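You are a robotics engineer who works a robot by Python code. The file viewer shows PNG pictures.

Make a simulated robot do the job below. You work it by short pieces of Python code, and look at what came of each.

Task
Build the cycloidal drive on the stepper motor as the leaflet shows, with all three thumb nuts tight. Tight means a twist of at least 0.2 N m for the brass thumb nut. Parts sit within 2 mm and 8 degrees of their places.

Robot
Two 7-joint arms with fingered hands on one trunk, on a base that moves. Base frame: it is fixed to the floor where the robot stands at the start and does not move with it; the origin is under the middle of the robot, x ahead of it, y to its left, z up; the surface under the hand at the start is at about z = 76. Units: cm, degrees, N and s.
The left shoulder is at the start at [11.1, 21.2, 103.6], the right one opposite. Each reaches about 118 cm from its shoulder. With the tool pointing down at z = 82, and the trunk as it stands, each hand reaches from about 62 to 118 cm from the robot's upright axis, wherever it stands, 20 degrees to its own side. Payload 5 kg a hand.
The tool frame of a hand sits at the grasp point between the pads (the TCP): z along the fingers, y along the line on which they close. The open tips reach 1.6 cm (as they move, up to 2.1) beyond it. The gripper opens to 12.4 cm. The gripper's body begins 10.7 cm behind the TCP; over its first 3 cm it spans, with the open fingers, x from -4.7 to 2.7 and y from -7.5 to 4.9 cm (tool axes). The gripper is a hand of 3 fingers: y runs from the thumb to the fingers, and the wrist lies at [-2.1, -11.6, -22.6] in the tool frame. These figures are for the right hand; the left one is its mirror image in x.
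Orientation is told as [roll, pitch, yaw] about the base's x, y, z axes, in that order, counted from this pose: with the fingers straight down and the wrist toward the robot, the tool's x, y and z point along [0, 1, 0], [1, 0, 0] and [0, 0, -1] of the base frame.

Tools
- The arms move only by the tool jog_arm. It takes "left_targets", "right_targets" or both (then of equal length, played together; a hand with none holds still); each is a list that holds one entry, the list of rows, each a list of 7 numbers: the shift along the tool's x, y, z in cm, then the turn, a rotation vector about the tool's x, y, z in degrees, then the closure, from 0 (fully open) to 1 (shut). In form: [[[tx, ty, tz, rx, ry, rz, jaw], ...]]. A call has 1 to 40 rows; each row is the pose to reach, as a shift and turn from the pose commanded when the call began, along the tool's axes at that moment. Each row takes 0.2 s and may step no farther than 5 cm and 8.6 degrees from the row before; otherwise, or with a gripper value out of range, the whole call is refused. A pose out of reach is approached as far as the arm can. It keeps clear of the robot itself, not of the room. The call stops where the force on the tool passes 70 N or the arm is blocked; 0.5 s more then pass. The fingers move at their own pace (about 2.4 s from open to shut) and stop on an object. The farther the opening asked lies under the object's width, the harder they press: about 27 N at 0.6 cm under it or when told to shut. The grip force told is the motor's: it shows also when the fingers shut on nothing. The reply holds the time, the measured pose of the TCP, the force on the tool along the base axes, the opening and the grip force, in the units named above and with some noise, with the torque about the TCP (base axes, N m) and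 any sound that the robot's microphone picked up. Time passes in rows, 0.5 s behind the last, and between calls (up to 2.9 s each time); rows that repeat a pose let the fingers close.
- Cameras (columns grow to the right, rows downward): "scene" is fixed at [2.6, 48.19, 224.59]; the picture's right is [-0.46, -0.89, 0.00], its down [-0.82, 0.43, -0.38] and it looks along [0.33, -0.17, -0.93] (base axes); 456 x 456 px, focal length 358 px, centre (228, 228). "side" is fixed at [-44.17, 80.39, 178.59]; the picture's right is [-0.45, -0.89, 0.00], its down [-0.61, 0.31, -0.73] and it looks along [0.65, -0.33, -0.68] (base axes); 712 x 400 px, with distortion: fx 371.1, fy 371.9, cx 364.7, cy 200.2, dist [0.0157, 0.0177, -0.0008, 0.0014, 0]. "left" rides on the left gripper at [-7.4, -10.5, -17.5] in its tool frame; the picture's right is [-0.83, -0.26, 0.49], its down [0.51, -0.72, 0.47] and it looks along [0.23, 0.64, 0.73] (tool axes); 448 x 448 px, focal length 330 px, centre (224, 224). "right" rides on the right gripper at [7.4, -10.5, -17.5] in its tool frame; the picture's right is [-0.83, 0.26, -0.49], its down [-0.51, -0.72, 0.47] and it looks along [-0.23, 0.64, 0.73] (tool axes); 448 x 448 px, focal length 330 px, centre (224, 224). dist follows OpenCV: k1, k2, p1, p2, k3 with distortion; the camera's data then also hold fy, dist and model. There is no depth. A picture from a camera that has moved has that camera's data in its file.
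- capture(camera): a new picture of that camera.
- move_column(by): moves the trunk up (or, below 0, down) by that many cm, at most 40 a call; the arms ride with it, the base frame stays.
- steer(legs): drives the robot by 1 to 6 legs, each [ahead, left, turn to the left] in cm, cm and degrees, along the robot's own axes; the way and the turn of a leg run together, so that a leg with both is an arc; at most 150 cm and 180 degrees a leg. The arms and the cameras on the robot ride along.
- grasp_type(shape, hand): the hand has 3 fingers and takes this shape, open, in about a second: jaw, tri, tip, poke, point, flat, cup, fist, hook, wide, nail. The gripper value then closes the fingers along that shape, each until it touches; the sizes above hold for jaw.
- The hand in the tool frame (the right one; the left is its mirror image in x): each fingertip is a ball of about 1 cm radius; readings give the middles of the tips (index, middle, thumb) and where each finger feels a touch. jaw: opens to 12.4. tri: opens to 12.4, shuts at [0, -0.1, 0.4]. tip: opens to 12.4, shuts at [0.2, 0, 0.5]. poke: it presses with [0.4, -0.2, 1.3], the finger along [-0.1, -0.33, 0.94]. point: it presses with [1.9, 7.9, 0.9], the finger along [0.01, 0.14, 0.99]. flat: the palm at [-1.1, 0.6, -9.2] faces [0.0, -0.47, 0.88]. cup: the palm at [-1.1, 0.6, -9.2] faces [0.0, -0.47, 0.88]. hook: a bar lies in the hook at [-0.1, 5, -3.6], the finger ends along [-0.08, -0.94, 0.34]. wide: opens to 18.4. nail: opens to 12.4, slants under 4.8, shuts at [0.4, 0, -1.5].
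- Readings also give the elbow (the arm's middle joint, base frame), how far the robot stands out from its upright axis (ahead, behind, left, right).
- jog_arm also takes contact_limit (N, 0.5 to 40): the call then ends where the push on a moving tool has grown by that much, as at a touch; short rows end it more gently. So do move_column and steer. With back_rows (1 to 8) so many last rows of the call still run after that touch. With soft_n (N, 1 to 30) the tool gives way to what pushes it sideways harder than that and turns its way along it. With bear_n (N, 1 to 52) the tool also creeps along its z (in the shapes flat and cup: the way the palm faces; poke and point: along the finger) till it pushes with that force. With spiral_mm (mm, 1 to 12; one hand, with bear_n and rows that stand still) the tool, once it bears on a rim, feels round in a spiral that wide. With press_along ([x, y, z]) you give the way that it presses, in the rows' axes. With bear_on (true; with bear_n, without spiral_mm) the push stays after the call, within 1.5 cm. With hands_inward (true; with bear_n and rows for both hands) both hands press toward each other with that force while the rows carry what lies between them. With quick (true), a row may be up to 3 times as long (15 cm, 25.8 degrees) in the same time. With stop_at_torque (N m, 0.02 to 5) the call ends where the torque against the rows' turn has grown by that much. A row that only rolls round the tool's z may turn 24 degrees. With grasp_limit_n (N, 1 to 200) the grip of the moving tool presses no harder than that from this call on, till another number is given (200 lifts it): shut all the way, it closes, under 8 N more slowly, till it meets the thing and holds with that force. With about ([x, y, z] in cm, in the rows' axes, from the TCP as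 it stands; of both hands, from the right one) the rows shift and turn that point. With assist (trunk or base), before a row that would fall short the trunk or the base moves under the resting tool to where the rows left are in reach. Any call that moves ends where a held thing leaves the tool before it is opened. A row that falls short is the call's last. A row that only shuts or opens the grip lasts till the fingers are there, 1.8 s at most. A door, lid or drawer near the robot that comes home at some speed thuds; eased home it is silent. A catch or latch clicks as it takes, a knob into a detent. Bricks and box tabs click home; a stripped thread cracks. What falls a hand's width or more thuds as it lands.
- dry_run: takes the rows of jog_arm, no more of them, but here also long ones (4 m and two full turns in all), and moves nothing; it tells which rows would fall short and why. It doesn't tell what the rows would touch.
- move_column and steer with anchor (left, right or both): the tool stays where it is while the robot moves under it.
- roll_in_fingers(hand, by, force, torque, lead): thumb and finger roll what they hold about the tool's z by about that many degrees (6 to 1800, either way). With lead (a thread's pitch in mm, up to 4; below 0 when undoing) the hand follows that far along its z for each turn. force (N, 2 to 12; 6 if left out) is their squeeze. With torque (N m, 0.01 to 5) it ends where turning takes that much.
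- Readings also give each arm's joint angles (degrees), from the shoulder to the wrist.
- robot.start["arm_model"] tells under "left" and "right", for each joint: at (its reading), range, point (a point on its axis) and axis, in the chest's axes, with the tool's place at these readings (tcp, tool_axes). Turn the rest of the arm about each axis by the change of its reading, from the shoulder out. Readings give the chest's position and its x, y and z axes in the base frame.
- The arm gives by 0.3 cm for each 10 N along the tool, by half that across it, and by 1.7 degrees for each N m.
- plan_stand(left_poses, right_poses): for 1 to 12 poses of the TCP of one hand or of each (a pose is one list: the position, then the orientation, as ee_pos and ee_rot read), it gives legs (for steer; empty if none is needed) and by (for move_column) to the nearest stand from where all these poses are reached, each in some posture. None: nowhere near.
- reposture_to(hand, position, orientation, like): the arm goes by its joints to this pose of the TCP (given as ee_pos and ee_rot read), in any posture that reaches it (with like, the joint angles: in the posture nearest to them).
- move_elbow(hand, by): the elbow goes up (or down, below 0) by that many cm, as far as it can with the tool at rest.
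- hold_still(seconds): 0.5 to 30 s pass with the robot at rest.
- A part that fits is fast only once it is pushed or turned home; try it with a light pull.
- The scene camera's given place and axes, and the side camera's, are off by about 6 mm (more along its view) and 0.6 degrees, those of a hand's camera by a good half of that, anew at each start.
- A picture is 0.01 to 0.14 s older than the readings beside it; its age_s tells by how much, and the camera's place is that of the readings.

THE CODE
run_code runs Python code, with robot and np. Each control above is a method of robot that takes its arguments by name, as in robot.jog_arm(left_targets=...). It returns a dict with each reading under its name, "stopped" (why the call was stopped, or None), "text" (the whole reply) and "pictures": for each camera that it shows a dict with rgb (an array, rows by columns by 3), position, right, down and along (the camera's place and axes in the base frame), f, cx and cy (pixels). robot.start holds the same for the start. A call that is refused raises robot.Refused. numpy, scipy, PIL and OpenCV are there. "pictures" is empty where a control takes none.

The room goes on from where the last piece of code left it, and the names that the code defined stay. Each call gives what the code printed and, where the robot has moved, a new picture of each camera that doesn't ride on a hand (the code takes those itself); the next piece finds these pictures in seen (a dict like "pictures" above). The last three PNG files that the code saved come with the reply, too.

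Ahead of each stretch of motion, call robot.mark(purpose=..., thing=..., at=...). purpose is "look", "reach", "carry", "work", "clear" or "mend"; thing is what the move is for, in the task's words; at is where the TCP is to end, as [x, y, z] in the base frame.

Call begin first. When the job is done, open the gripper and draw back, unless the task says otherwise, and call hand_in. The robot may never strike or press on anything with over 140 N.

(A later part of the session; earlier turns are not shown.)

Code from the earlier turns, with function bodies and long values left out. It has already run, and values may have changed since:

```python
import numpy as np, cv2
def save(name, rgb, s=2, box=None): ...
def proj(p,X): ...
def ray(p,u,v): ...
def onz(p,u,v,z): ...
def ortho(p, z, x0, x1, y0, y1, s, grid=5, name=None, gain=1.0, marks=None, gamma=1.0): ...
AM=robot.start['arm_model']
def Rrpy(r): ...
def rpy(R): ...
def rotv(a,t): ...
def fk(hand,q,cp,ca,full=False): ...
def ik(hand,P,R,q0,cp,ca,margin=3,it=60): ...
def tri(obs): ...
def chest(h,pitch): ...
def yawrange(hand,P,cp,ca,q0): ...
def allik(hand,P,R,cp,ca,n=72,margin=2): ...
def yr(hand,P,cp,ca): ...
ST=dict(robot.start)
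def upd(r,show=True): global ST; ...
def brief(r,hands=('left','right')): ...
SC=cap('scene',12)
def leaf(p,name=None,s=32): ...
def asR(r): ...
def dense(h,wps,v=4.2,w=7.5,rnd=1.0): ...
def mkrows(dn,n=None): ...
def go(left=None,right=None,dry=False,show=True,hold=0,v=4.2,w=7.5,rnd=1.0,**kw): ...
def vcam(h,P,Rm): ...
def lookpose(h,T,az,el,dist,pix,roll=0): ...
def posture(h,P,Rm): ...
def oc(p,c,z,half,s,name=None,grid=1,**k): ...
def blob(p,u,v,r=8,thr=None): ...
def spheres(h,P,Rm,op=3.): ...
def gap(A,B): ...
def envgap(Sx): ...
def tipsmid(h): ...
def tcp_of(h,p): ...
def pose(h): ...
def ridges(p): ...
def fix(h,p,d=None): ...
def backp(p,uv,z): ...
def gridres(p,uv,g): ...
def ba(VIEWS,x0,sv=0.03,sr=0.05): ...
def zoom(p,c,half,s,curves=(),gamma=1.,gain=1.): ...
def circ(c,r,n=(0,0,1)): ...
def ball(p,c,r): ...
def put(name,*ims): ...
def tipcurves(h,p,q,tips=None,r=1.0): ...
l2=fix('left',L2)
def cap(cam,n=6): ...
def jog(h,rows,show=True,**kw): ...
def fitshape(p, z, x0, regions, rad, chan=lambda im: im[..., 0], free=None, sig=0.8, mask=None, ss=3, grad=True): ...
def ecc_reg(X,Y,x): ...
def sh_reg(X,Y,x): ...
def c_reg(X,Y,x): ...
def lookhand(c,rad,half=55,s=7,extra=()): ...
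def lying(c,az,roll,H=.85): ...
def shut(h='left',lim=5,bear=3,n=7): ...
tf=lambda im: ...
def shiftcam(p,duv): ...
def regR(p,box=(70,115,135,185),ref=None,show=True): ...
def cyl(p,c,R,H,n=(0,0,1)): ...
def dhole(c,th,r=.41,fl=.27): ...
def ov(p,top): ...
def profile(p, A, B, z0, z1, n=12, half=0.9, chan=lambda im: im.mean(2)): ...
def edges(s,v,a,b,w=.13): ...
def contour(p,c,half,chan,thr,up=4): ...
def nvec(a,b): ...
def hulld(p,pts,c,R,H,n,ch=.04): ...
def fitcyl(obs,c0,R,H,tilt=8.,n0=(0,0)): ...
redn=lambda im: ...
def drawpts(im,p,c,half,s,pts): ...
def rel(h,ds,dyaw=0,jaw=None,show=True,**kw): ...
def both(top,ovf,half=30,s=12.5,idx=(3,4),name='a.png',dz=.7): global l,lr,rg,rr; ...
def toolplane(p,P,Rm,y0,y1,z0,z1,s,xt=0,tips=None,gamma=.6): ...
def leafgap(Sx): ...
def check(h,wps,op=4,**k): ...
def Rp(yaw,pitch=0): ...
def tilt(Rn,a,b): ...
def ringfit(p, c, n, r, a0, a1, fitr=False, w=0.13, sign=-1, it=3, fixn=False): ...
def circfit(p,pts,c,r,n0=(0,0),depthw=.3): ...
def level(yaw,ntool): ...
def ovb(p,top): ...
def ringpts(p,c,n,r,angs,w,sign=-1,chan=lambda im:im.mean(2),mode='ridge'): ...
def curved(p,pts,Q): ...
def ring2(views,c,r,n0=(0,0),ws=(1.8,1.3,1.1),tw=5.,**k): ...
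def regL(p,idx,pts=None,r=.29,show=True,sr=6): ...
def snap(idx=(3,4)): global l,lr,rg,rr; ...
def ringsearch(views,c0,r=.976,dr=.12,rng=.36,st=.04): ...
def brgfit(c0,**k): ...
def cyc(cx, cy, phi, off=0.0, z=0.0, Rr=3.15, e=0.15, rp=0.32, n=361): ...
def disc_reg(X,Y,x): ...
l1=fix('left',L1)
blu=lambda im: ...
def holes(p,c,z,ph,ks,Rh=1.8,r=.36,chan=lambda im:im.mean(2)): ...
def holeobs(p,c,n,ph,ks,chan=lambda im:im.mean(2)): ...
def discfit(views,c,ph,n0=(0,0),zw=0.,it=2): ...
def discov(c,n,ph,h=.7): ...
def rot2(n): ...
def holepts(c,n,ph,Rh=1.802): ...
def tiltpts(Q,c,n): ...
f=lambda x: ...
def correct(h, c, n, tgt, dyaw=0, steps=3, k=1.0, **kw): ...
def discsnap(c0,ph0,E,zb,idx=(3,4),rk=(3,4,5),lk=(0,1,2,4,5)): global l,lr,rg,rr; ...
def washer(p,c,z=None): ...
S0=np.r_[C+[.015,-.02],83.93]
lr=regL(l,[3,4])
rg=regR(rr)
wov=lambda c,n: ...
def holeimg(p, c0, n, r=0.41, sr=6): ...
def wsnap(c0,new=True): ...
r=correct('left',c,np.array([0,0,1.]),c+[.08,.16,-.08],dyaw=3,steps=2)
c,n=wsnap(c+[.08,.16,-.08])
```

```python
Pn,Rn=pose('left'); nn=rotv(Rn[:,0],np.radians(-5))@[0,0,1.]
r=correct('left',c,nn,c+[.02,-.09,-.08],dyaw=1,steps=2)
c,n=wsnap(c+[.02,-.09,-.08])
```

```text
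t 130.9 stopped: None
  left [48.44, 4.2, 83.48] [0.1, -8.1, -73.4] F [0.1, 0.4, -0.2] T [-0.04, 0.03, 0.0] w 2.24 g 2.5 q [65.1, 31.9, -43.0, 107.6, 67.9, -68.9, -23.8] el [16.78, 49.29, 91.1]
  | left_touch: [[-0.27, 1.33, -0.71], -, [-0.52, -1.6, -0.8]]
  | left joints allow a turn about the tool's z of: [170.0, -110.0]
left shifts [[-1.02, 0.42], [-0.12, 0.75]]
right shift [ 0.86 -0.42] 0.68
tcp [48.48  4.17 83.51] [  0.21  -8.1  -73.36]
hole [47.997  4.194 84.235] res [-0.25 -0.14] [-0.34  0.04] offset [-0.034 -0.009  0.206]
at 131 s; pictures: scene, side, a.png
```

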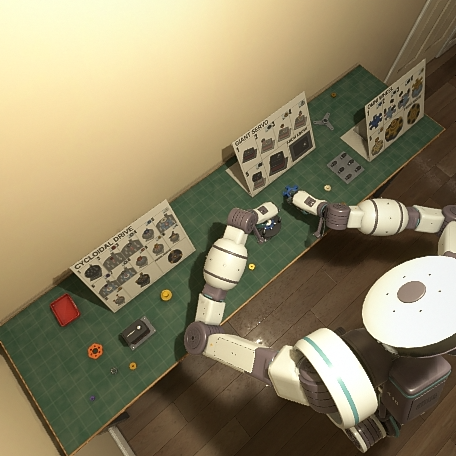

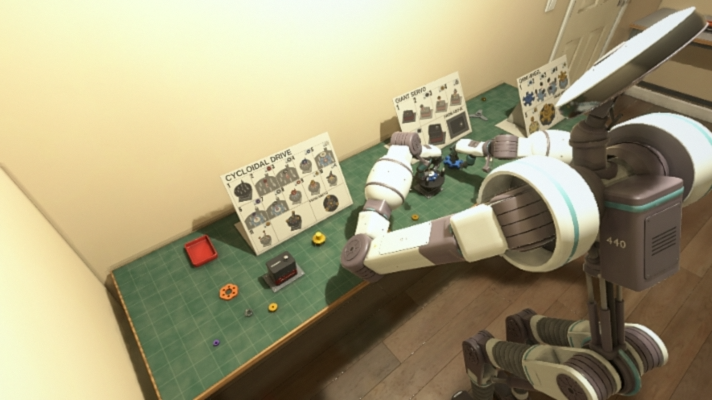

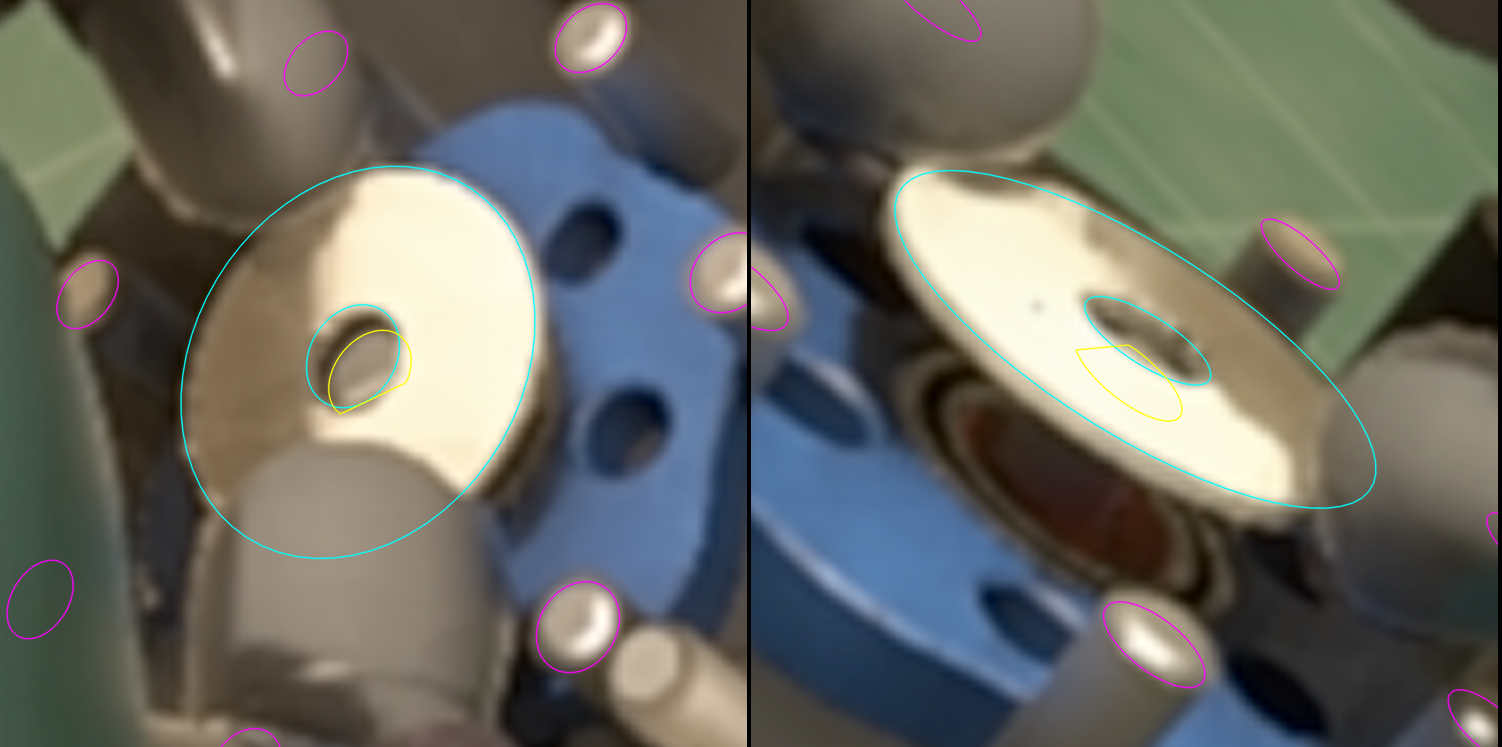

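```python
r=rel('left',[[.01,0,-z] for z in(.1,.2,.3,.4,.48)],contact_limit=2.)
c,n=wsnap(c+[0,0,-.38])
```

```text
t 132.1 stopped: stopped in row 3 (left hand): the force on the tool changed by as much as was asked; the commanded pose now lies on the row's line, as far along as the tool got
  left [48.31, 4.19, 83.34] [0.1, -8.0, -73.4] F [-0.4, -0.4, 0.7] T [0.02, 0.01, 0.03] w 2.24 g 3.0 q [65.0, 31.9, -43.0, 107.5, 67.8, -68.7, -23.9] el [16.82, 49.54, 90.72]
  | left_touch: [[-0.34, 1.27, -0.69], -, [-0.41, -1.73, -0.87]]
  | left joints allow a turn about the tool's z of: [170.0, -110.0]
  | stopped in row 3 (left hand): the force on the tool changed by as much as was asked; the commanded pose now lies on the row's line, as far along as the tool got
left shifts [[-0.2, 0.55], [0.47, 0.41]]
right shift [ 0.5  -0.66] 0.6
tcp [48.44  4.19 83.29] [  0.12  -8.17 -73.41]
hole [48.071  4.272 84.022] res [-0.28 -0.15] [-0.38  0.05] offset [ 0.04   0.069 -0.007]
at 132 s; pictures: scene, side, a.png
```

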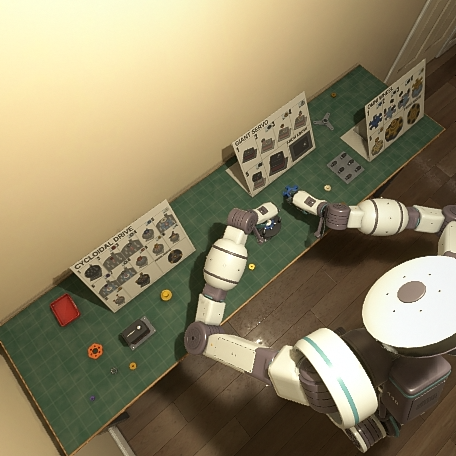

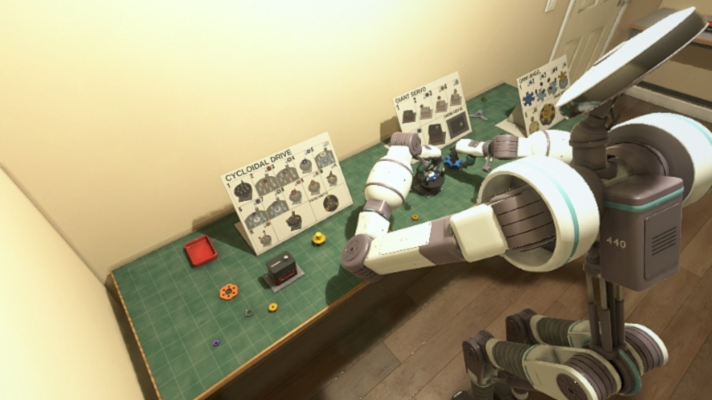

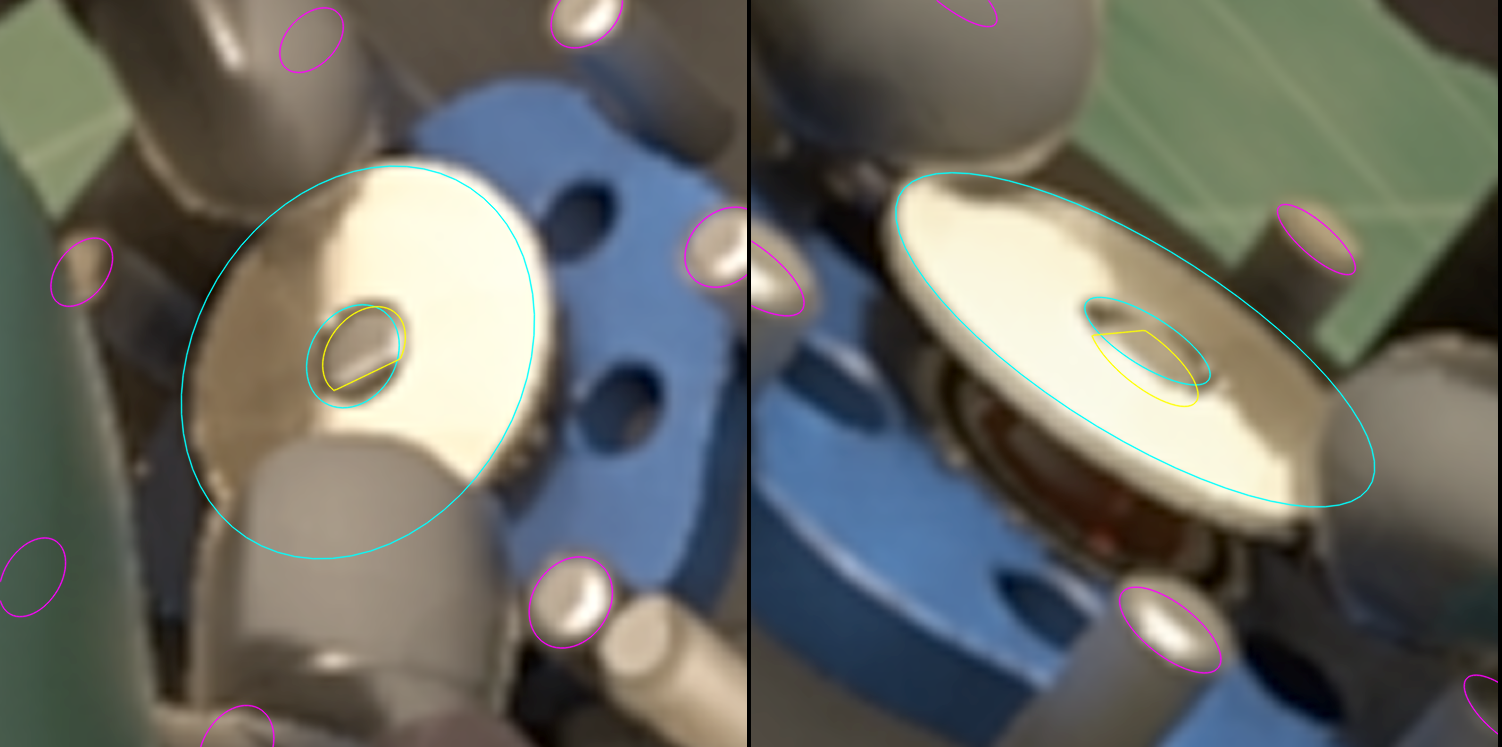

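```python
r=rel('left',[[-.01,-.03,-.1],[-.02,-.05,-.2]],contact_limit=3.)
c,n=wsnap(c+[0,-.04,-.15])
```

```text
t 133.3 stopped: stopped in row 2 (left hand): the force on the tool changed by as much as was asked; the commanded pose now lies on the row's line, as far along as the tool got
  left [48.43, 4.23, 83.26] [0.1, -8.0, -73.4] F [-0.9, -0.8, 0.8] T [-0.01, -0.01, 0.02] w 2.24 g 3.1 q [65.0, 31.9, -43.0, 107.4, 67.8, -68.7, -24.0] el [16.82, 49.54, 90.72]
  | left_touch: [[-0.33, 1.63, -0.71], -, [-0.25, -1.8, -0.86]]
  | left joints allow a turn about the tool's z of: [170.0, -110.0]
  | stopped in row 2 (left hand): the force on the tool changed by as much as was asked; the commanded pose now lies on the row's line, as far along as the tool got
left shifts [[-2.64, 1.02], [-1.33, 1.16]]
right shift [ 0.62 -0.5 ] 0.59
tcp [48.58  4.17 83.23] [  0.13  -8.08 -73.41]
hole [48.003  4.259 83.955] res [0.08 0.04] [ 0.1  -0.01] offset [-0.027  0.055 -0.074]
at 133 s; pictures: scene, side, a.png
```

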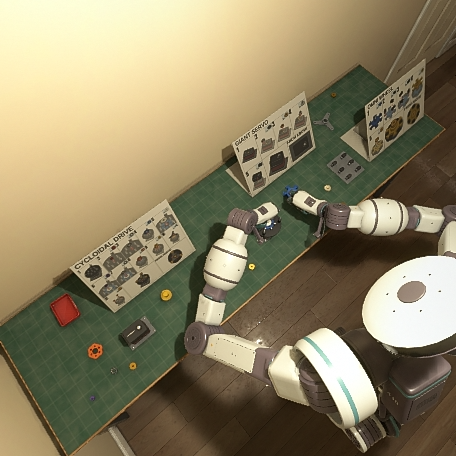

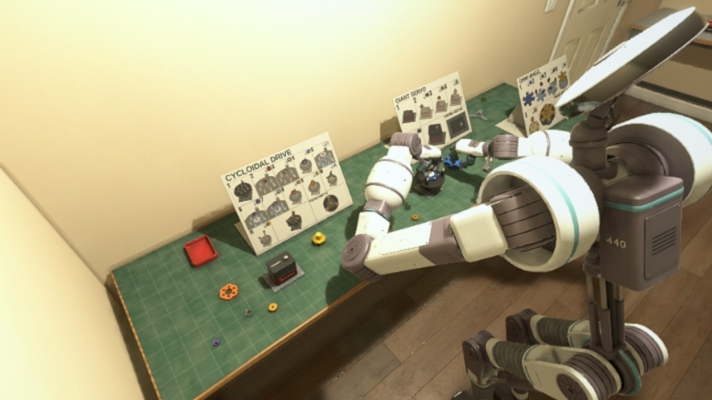

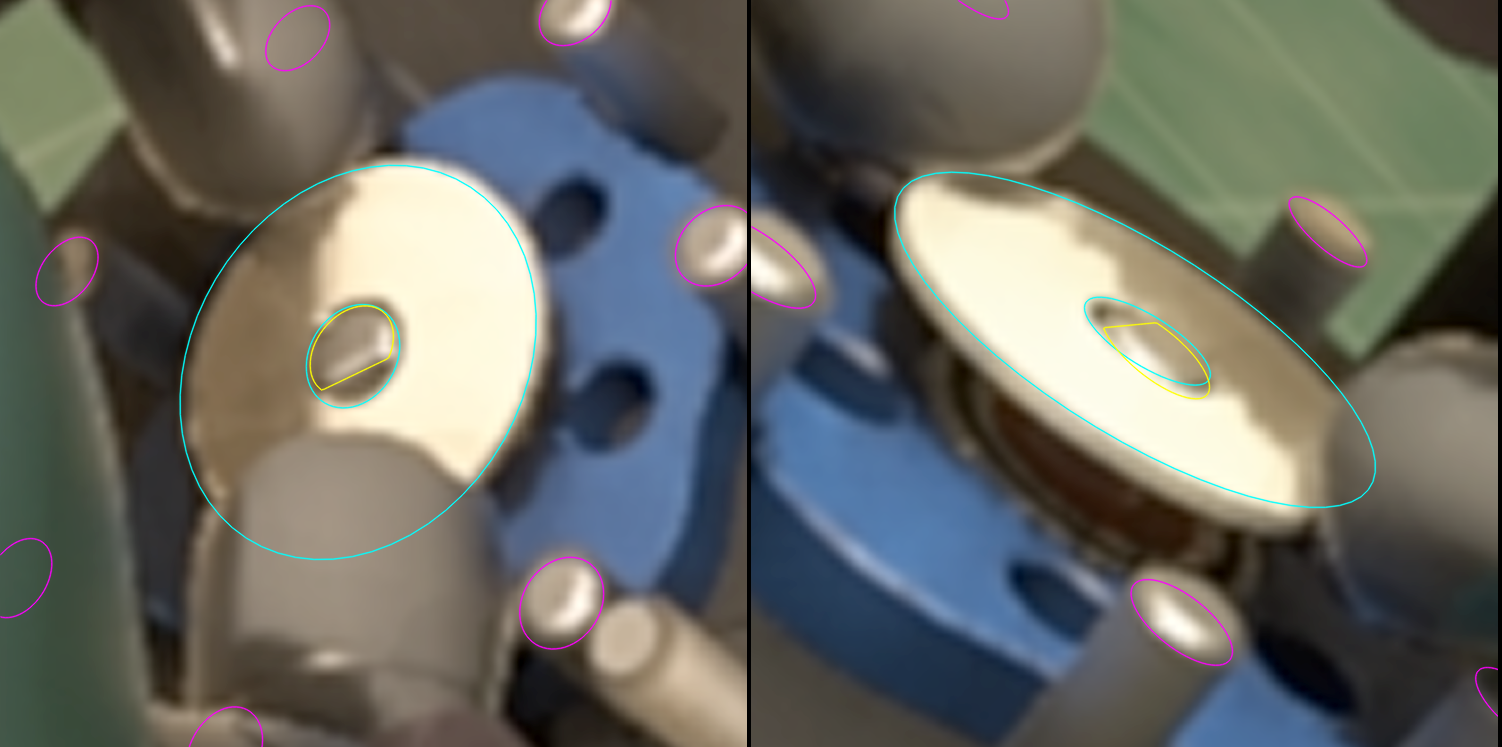

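```python
robot.mark(purpose='clear',thing='white spacer',at=[48.5,4.2,83.6])
r=rel('left',[[0,0,0],[0,0,0],[0,0,.1],[0,0,.25]],jaw=.73)
snap(); c=np.r_[S0[:2],83.2]
put('a.png',*[zoom(p,c,60,6.2,wov(c,[0,0,1]),gamma=.8) for p in(lr,rg)])
```

```text
t 135.4 stopped: None
  left [48.48, 4.37, 83.64] [0.1, -8.1, -73.5] F [0.5, 0.6, 0.5] T [-0.03, 0.0, 0.03] w 3.65 g 2.7 q [65.1, 32.0, -42.9, 107.6, 68.0, -68.9, -23.9] el [16.82, 49.22, 90.94]
  | left joints allow a turn about the tool's z of: [170.0, -110.0]
left shifts [[-1.34, 0.24], [-0.4, 0.54]]
right shift [ 0.01 -1.24] 0.66
tcp [48.42  4.26 83.65] [  0.11  -8.08 -73.47]
at 135 s; pictures: scene, side, a.png
```

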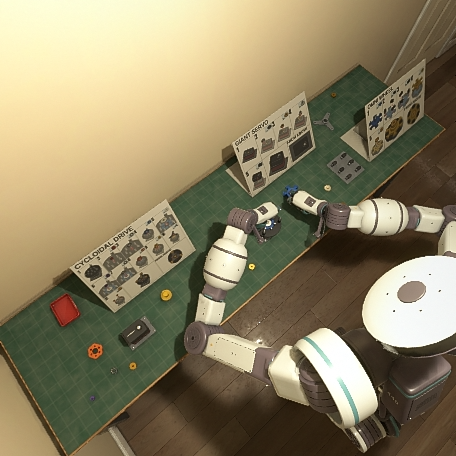

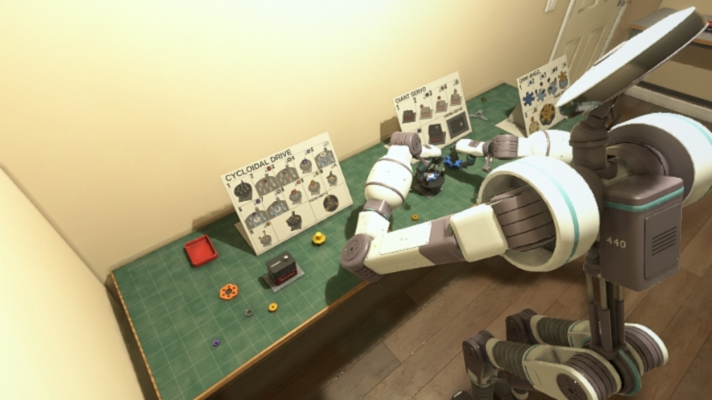

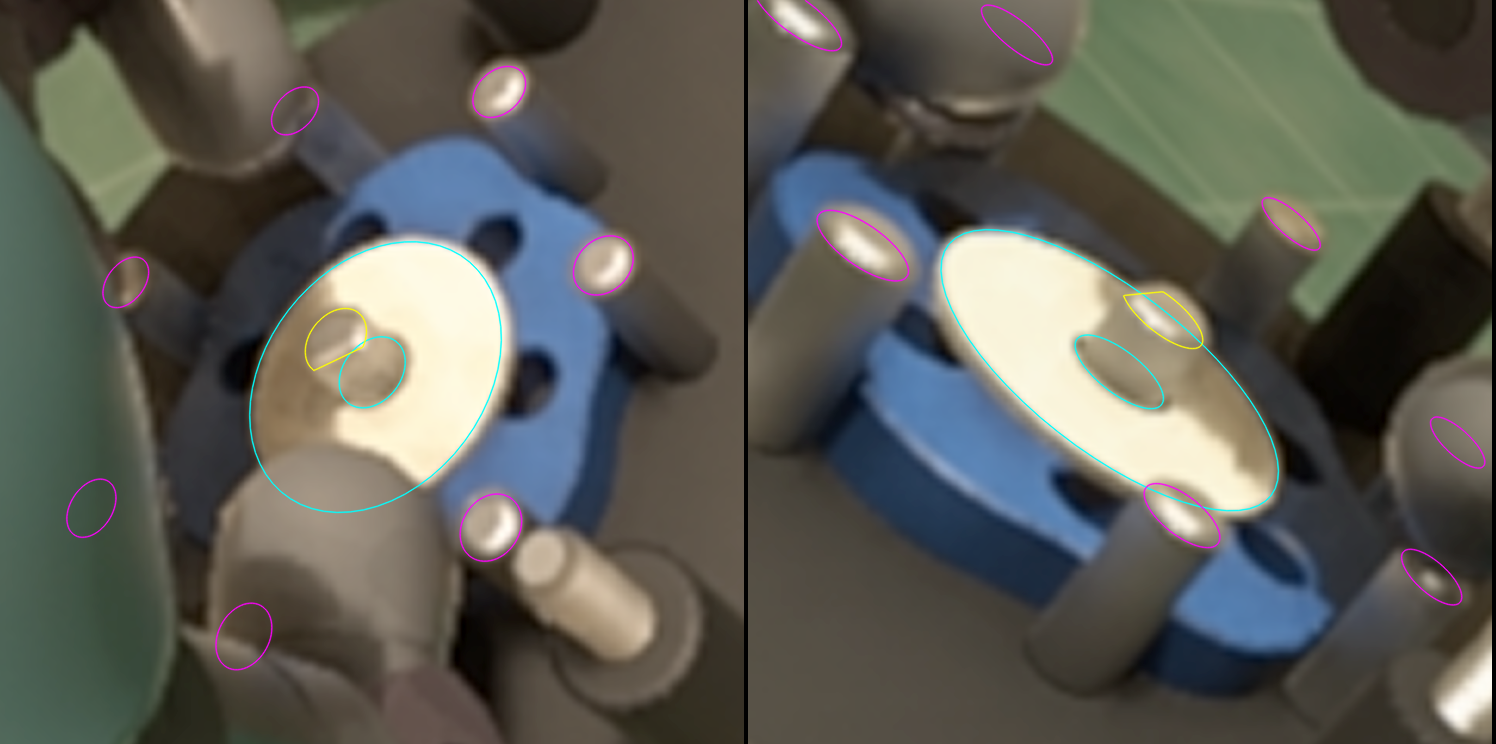

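```python
sc=cap('scene',10); sd=cap('side',10)
print('purple',onz(l2,112/1.7,590/1.7,76.7).round(1),onz(SC,277/3,1194/3,76.7).round(1))
print('orange',onz(l1,359/1.7,738/1.7,76.7).round(1),onz(SC,285/3,1053/3,76.7).round(1))
print('hub',onz(l2,537/1.7,503/1.7,78).round(1))
put('a.png',ortho(sc,76,5,65,50,125,10,5),ortho(sd,76,5,65,50,125,10,5))
cp,ca=ST['chest position'],ST['chest axes']
for P in([18.7,95.9,76],[24,85.3,76],[34,89.5,76]):
    print(P,yr('left',P,np.array(cp),ca))
for y in(-60,-30,0,30,60,90,120):
    q=posture('left',[18.7,95.9,76],y); print(y,q,None if q is None else fk('left',q,cp,ca,True)[2][3].round(0))
```

```text
purple [18.9 95.7 76.7] [18.4 97.1 76.7]
orange [34.1 89.2 76.7] [33.8 90.6 76.7]
hub [41.  55.7 78. ]
[18.7, 95.9, 76] ############O############
[24, 85.3, 76] ############O############
[34, 89.5, 76] ####..######O############
-60 [  33.   57.   43.   44.   68. -110. -113.] [-6. 68. 99.]
-30 [ 22.  50.  56.  59.  69. -97. -84.] [-11.  65.  94.]
0 [ 10.  45.  58.  74.  69. -78. -51.] [-18.  62.  92.]
30 [ 18.  35.  63.  86.  42. -77. -24.] [-15.  56.  86.]
60 [ 51.  20.  78.  92.  -4. -82. -24.] [ 7. 46. 83.]
90 [ 65.  15.  82.  93. -34. -72.  -4.] [17. 42. 87.]
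120 [ 60.  97. -71.  87.  62. -69. 127.] [-11.  74. 126.]
at 135 s; pictures: a.png
```

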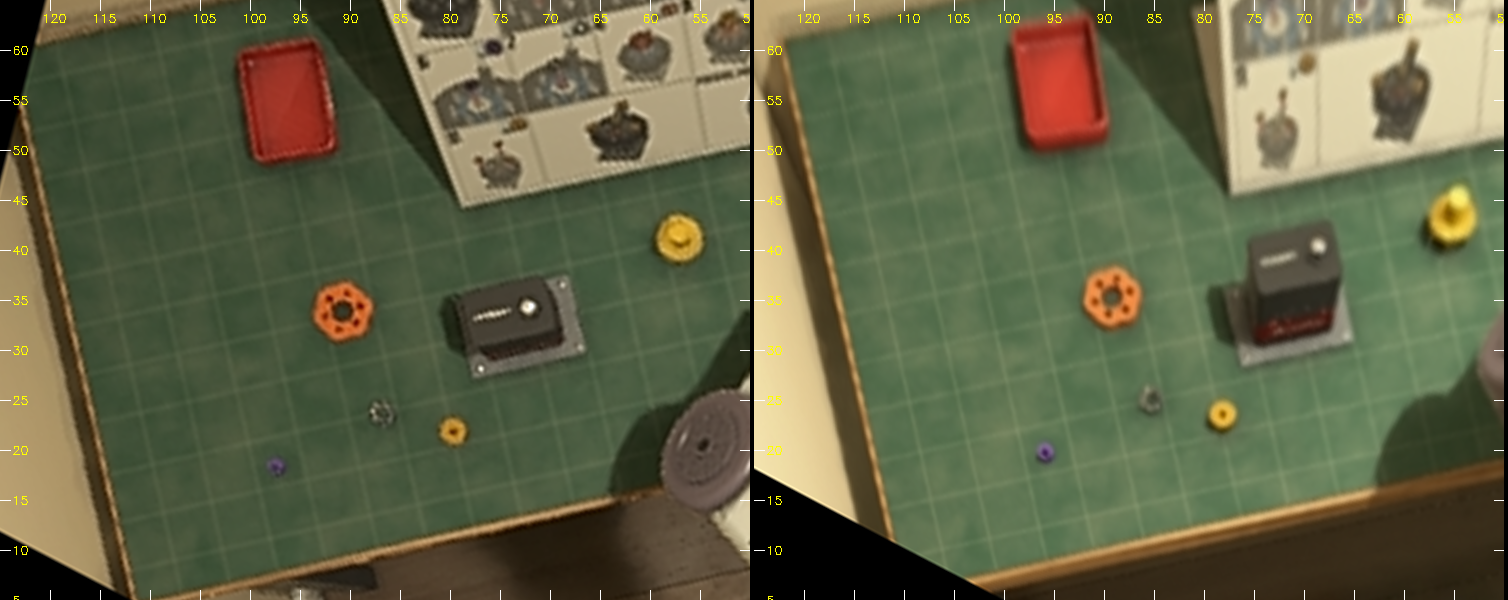

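```python
Pn,Rn=pose('left'); pu=np.array([18.85,95.8,76.8])
robot.mark(purpose='reach',thing='purple eccentric',at=[18.6,96.1,76])
Rl=Rp(35,0); P=np.r_[pu[:2],80.5]-Rl@[-.42,-.12,0]
Lw=[(Pn+[0,.1,1.5],None,.73,1.3),(Pn+[-.3,1.5,5],Rp(-72,-5),.73,2.5),([40,28,92],-35,.75),([29,58,93],5,.77),([20,89,90],32,.77),(P+[0,0,3],Rl,.77,3),(P,Rl,.77,1.8)]
check('left',Lw,3); go(Lw,dry=True)
```

```text
rows 32 leaflet gap 15.8 other hand 6.2
rows 32 every row is in reach
left fingertips at the last pose, as now bent (base frame): [[21.1, 97.4, 81.7], [17.4, 96.9, 86.2], [16.3, 94.2, 82.0]]
at 135 s; pictures: scene, side
```

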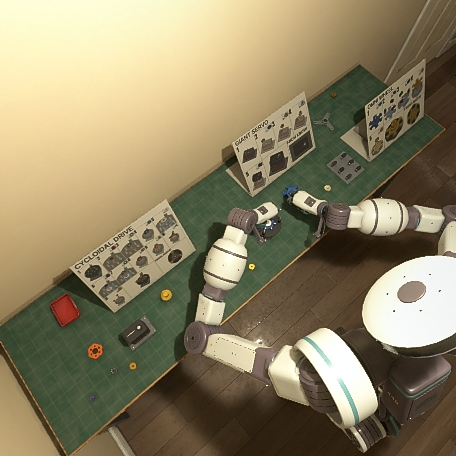

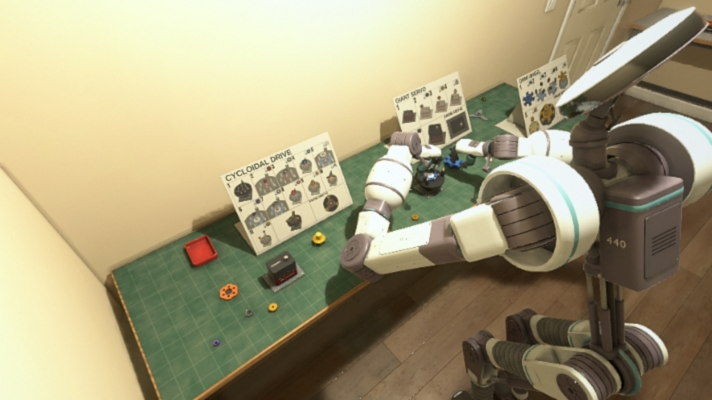

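```python
r=go(Lw)
l=cap('left',10); LP=l
put('a.png',zoom(l,(224,224),224,1.75,[circ(pu,.735)],gamma=.8),oc(l,pu,76.8,1.5,260,gamma=.7))
```

```text
t 142.9 stopped: None
  left [18.5, 96.06, 80.35] [-0.2, 0.1, 35.1] F [0.6, 0.1, 0.5] T [-0.04, 0.04, 0.02] w 2.82 g 0.0 q [40.3, 111.7, -73.6, 89.3, 57.1, 1.9, 69.6] el [-12.37, 71.98, 137.15]
  | left joints allow a turn about the tool's z of: [100.0, -170.0]
at 143 s; pictures: scene, side, a.png
```

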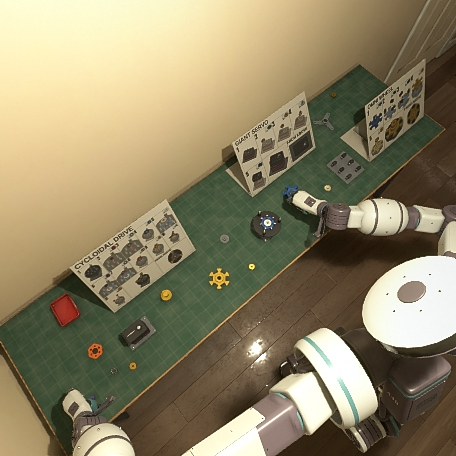

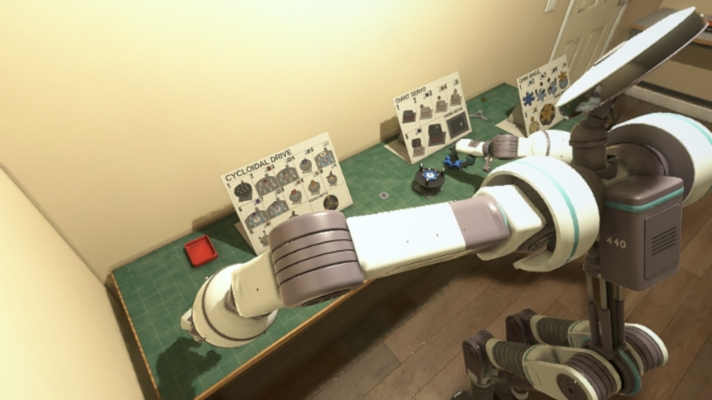

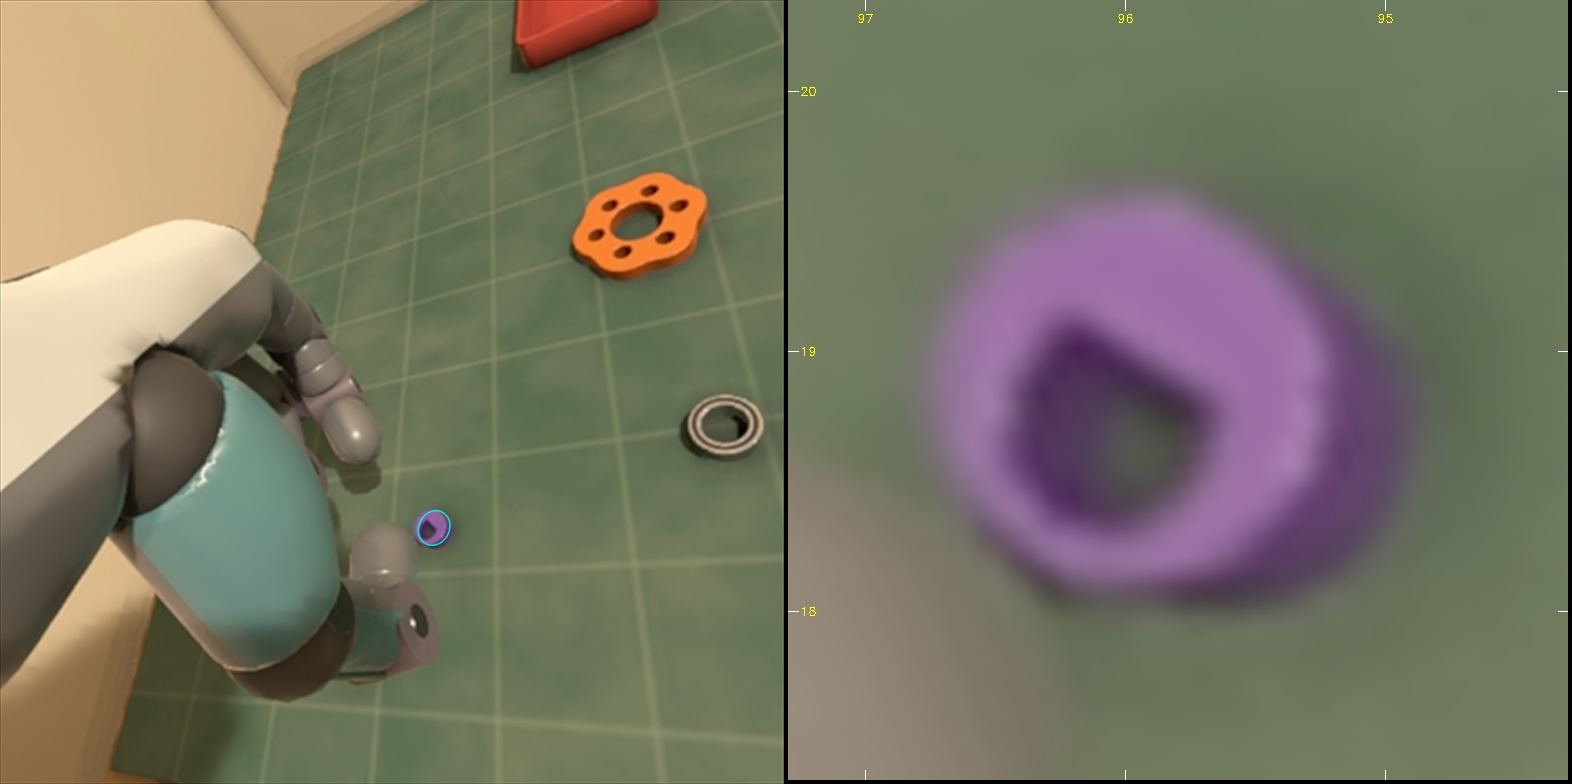

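```python
import inspect
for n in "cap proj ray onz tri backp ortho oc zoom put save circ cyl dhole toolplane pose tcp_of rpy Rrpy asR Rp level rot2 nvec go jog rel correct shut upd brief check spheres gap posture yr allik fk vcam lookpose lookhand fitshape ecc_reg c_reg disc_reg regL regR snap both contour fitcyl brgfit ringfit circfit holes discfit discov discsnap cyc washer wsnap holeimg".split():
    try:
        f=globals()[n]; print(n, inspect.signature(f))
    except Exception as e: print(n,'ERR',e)
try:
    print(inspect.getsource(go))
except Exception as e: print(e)
LP2=cap('left',4)
print(pose('left'))
put('a',LP2['rgb'], oc(LP2,(18.86,96.0),76.8,2,112))
```

```text
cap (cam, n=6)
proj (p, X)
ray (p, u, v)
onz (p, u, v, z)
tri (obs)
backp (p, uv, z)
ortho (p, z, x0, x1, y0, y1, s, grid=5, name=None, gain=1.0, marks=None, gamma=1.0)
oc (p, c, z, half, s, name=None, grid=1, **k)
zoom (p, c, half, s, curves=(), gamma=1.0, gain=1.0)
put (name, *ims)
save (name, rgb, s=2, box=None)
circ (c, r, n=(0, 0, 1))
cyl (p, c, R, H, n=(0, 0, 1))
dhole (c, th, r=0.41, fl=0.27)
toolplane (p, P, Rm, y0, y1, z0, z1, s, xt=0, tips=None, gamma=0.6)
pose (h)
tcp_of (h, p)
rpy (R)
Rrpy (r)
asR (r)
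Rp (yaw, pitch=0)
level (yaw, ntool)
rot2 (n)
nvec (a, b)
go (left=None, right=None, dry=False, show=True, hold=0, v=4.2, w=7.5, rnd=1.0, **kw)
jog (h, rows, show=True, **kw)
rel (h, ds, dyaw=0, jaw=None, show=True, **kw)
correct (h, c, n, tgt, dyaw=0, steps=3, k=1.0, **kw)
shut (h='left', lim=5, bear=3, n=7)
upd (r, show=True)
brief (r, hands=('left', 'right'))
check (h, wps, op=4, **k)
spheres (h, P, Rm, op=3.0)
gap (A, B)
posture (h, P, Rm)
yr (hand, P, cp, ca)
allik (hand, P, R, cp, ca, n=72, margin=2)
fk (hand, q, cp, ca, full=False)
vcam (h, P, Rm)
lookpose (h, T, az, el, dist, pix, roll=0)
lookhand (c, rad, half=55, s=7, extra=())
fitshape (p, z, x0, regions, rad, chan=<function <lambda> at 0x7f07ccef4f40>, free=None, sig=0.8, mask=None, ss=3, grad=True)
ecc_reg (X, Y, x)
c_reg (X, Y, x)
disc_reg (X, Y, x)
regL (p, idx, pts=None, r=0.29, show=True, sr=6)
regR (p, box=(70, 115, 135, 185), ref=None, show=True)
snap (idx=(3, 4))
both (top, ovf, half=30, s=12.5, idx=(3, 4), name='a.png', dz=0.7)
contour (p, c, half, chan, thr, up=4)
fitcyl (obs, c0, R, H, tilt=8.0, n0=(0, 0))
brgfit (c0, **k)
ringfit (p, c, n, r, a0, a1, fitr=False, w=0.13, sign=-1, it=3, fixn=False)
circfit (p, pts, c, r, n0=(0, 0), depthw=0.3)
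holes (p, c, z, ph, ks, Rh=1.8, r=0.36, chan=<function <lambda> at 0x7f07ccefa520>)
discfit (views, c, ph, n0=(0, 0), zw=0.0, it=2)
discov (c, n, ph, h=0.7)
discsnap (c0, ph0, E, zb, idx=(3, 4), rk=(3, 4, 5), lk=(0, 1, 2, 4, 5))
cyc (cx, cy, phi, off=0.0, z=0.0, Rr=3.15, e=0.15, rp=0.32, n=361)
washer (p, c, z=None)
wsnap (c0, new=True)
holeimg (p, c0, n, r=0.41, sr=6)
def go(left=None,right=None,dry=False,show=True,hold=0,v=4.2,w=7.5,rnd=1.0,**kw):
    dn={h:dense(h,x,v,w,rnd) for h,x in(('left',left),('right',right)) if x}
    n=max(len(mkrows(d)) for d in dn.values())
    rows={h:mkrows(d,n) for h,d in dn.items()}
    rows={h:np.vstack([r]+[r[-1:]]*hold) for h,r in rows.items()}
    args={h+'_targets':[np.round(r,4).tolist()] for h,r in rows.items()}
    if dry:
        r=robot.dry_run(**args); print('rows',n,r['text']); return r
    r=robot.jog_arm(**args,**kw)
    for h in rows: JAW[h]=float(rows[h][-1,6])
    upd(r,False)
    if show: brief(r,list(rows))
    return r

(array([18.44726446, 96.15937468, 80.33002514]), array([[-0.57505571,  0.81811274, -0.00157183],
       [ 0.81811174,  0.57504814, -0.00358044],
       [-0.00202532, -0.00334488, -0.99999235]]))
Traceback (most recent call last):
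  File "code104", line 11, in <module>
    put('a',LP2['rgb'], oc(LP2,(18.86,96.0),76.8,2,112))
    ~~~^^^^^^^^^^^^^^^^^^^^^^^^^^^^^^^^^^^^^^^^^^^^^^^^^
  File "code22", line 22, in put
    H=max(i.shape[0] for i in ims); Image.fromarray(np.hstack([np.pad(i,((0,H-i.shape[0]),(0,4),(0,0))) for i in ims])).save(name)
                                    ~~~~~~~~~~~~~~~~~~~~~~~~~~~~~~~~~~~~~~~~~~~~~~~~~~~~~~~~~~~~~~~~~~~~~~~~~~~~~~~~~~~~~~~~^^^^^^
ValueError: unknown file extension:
at 143 s; pictures: none, as the robot has not moved
```

```python
put('a.png',LP2['rgb'], oc(LP2,(18.86,96.0),76.8,2,112))
```

```text
at 143 s; pictures: a.png
```

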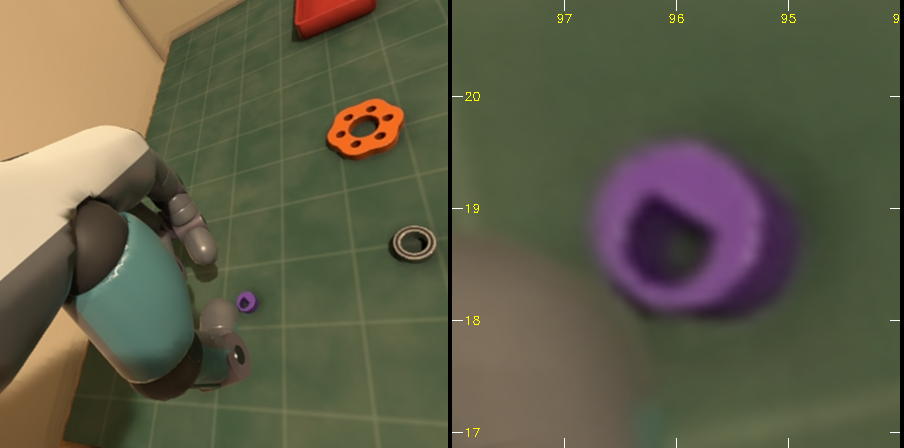

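```python
def ecc2_reg(X,Y,x):
    cx,cy,th,R,e,rh,fl=x; ux,uy=np.cos(th),np.sin(th); hx,hy=cx-e*ux,cy-e*uy
    return [np.maximum(np.hypot(X-hx,Y-hy)-rh,((X-hx)*ux+(Y-hy)*uy)-fl),np.hypot(X-cx,Y-cy)-R]
LP2=cap('left',10)
def ecc2w(X,Y,x,p=LP2,h=.8):
    r=ecc2_reg(X,Y,x); o=p['position']; z=76.8
    d=np.full(X.shape,9.)
    for t in np.linspace(0,h,9):
        k=(o[2]-z)/(o[2]-z+t); cx,cy=o[0]+(x[0]-o[0])*k,o[1]+(x[1]-o[1])*k
        d=np.minimum(d,np.hypot(X-cx,Y-cy)-x[3]*k)
    return r+[d]
for fr in([0,1,2],[0,1,2,3,4,5,6]):
    x,e,sg=fitshape(LP2,76.8,[18.86,96.0,np.radians(-33),.735,.15,.41,.27],ecc2w,1.0,lambda im:im[...,2],free=fr); print(x.round(3),np.degrees(x[2]).round(1),e,sg)
pu=np.array([x[0],x[1],76.8]); pth=np.degrees(x[2]); u=np.array([np.cos(x[2]),np.sin(x[2]),0])
put('a.png',zoom(LP2,pu,25,16,[cyl(LP2,pu,.735,.8),dhole(pu-.15*u,pth+180)]),zoom(LP2,pu,25,16,[]))
print(ST['chest position'],ST['left_joint angles'])
print(yr('left',[18.9,96,76],ST['chest position'],ST['chest axes']), yr('left',[48,4.3,84],ST['chest position'],ST['chest axes']))
for y in range(-180,181,15): print(y,posture('left',[18.9,96,76],y),posture('left',[48,4.3,84],y))
print(AM['left']['range'])
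```

```text
[18.851 95.977 -0.566  0.735  0.15   0.41   0.27 ] -32.4 4.9 0.76
[18.857 95.973 -0.557  0.744  0.183  0.413  0.303] -31.9 4.3 0.8
Traceback (most recent call last):
  File "code107", line 15, in <module>
    put('a.png',zoom(LP2,pu,25,16,[cyl(LP2,pu,.735,.8),dhole(pu-.15*u,pth+180)]),zoom(LP2,pu,25,16,[]))
                ~~~~^^^^^^^^^^^^^^^^^^^^^^^^^^^^^^^^^^^^^^^^^^^^^^^^^^^^^^^^^^^^
  File "code22", line 11, in zoom
    cv=np.array(cv,float)
ValueError: setting an array element with a sequence. The requested array has an inhomogeneous shape after 1 dimensions. The detected shape was (4,) + inhomogeneous part.
at 143 s; pictures: none, as the robot has not moved
```

```python
put('a.png',zoom(LP2,pu,25,8,cyl(LP2,pu,.735,.8)+[dhole(pu-.165*u,pth+180,.41,.285)]),zoom(LP2,pu,25,8,[]))
print(ST['chest position'],ST['left_joint angles'])
print(yr('left',[18.9,96,76],ST['chest position'],ST['chest axes']), yr('left',[48,4.3,84],ST['chest position'],ST['chest axes']))
for y in range(-180,181,15): print(y,posture('left',[18.9,96,76],y),posture('left',[48,4.3,84],y))
print(AM['left']['range'])
```

```text
[-12.41, 5.0, 123.74] [40.3, 111.7, -73.6, 89.3, 57.1, 1.9, 69.6]
############O############ ############O######.#####
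-180 [ 73.  84. -73.  61.  85. -97. 157.] [ 96.  18. -75.  78. -79. 111.  64.]
-165 [  74.   82.  -72.   54.   92. -101.  165.] [ 96.  21. -77.  80. -75. 102.  76.]
-150 [-63. 135. -45.  46.  28.  85. -43.] [ 95.  25. -75.  83. -74.  94.  88.]
-135 [ 74.  77. -71.  38. -75. 105.   2.] [ 134.   18. -137.   87.  -21.   54.   71.]
-120 [ 75.  76. -73.  32. -66. 105.  11.] [ 139.   17. -143.   92.  -10.   43.   74.]
-105 [ 75.  76. -75.  29. -56. 103.  22.] [ 90.  35. -72.  97.  96. -70. -51.]
-90 [ 69.  79. -71.  31. -47.  99.  34.] [ 89.  38. -72. 102.  88. -63. -34.]
-75 [ 62.  82. -69.  36. -36.  90.  46.] [ 90.  40. -74. 107.  77. -57. -14.]
-60 [ 51.  87. -64.  43. -25.  80.  55.] [ 89.  41. -74. 111.  63. -57.   8.]
-45 [ 47.  92. -68.  51. -12.  67.  63.] [ 87.  40. -73. 115.  50. -62.  29.]
-30 [ 47.  96. -74.  59.  -2.  55.  69.] [ 86.  39. -73. 117.  40. -71.  46.]
-15 [ 41. 100. -73.  66.  10.  42.  73.] [ 87.  36. -75. 118.  33. -80.  63.]
0 [ 40. 103. -74.  73.  20.  30.  76.] [ 83.  32. -72. 118.  27. -92.  75.]
15 [ 31. 106. -69.  80.  41.  19.  71.] [  83.   28.  -72.  117.   24. -103.   86.]
30 [ 41. 107. -75.  85.  56.   5.  65.] [  85.   25.  -74.  114.   25. -113.  100.]
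45 [ 60. 107. -86.  89.  44. -12.  83.] [ 101.   23.  -92.  110.   44. -112.  128.]
60 [ 44. 107. -73.  92.  37. -21. 107.] [ 107.   20.  -98.  105.   56. -113.  145.]
75 [ 42. 106. -68.  93.  45. -33. 112.] [ 112.   16. -103.  100.   69. -111.  160.]
90 [ 44. 104. -66.  93.  52. -45. 117.] [ 139.   -2. -138.   95.  107.  -79.  170.]
105 [ 43. 101. -61.  90.  59. -56. 122.] [ 114.   13. -104.   90.  -92.  112.    3.]
120 [ 47.  98. -60.  87.  64. -68. 128.] [ 113.   13. -102.   85.  -86.  112.   15.]
135 [ 48.  94. -57.  82.  69. -77. 135.] [110.  14. -98.  82. -81. 112.  26.]
150 [ 19.  91. -24.  76.  74. -86. 142.] [106.  15. -92.  79. -78. 113.  39.]
165 [ 52.  87. -53.  69.  77. -94. 149.] [101.  17. -84.  78. -78. 113.  51.]
180 [ 73.  84. -73.  61.  85. -97. 157.] [ 96.  18. -75.  78. -79. 111.  64.]
[[-66.0, 170.0], [-23.0, 147.0], [-147.0, 147.0], [2.0, 144.0], [-164.0, 164.0], [-115.0, 115.0], [-172.0, 172.0]]
at 143 s; pictures: a.png
```

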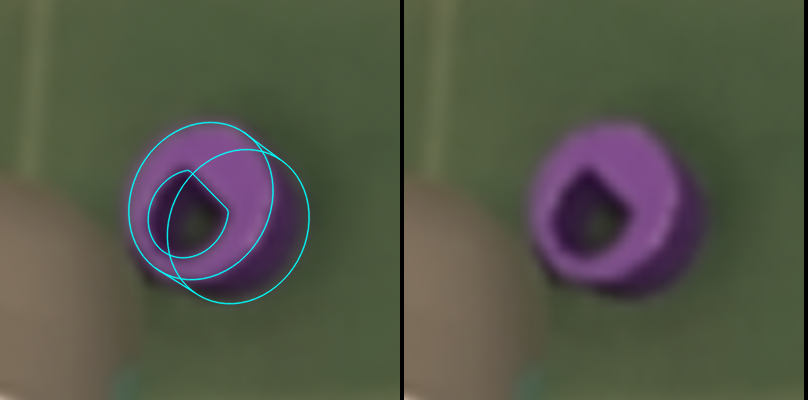

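```python
pu=np.array([18.855,95.975,76.8]); pth=-32.2
Rk=Rp(148,-2); Pk=pu-Rk@np.array([-.42,-.15,0]); Pk[2]=76.03
wps=[(Pk+[0,0,3.2],Rp(95,-1),.77),(Pk+[0,0,1.6],Rk,.77)]
r=go(left=wps,dry=True)
for q in([19,91,-24,76,74,-86,142],[50,91,-55,76,73,-86,142]):
    o=fk('left',np.array(q),ST['chest position'],ST['chest axes'],True); print(np.round(o[-1],0).tolist())
print(ST['left_elbow'] if 'left_elbow' in ST else list(ST))
```

```text
rows 18 every row is in reach
left fingertips at the last pose, as now bent (base frame): [[16.8, 97.2, 79.1], [18.4, 94.2, 83.3], [20.9, 94.5, 79.1]]
[[-0.0, -1.0, 0.0], [1.0, -0.0, -0.0], [-0.0, -1.0, -0.0], [-1.0, 0.0, -1.0], [-1.0, -0.0, 1.0], [0.0, -1.0, -0.0], [1.0, -0.0, 1.0]]
[[-0.0, -1.0, 0.0], [1.0, -0.0, 0.0], [0.0, -1.0, -0.0], [-1.0, 0.0, -1.0], [-1.0, -0.0, 1.0], [0.0, -1.0, -0.0], [1.0, -0.0, 1.0]]
[-12.37, 71.98, 137.15]
at 143 s; pictures: scene, side
```

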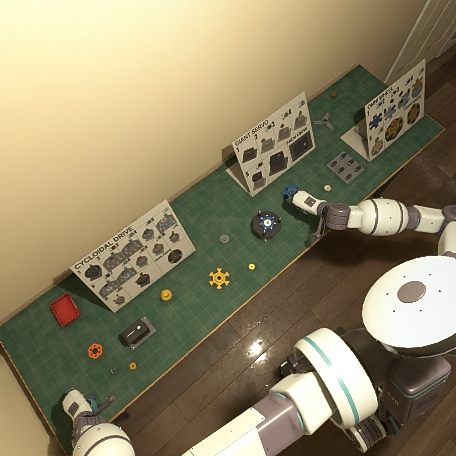

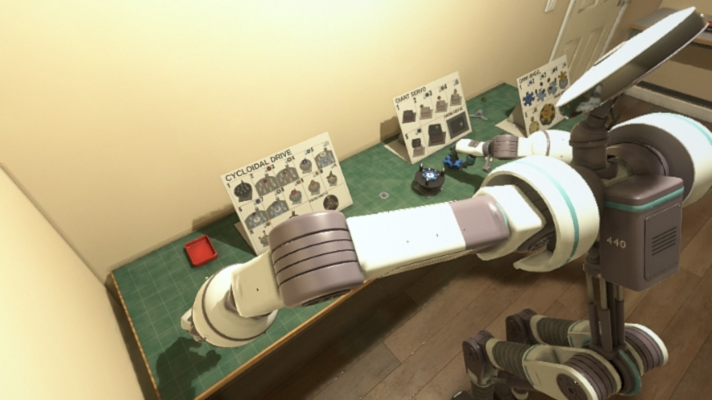

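```python
robot.mark(purpose='reach',thing='purple eccentric',at=Pk.round(1).tolist())
r=go(left=wps)
print(ST['left_joint angles'],ST['left_elbow'])
l,im=lookhand(pu,.735); put('a.png',im,l['rgb'])
```

```text
t 147.0 stopped: None
  left [18.5, 95.72, 77.76] [-0.2, -1.9, 148.0] F [0.2, -0.3, -0.2] T [0.02, 0.03, -0.02] w 2.82 g 0.1 q [69.2, 91.7, -72.9, 78.7, 71.0, -88.2, 141.4] el [-8.18, 74.06, 121.82]
  | left joints allow a turn about the tool's z of: [360.0, -50.0]
[69.2, 91.7, -72.9, 78.7, 71.0, -88.2, 141.4] [-8.18, 74.06, 121.82]
tcp [18.67 95.43 77.65] [ -0.17  -1.73 148.06] tips [[-0.43, 2.39, -1.42], [1.28, -0.41, -5.75], [-0.27, -2.49, -1.63]] thing in tool [-0.56  0.11  0.86]
at 147 s; pictures: scene, side, a.png
```

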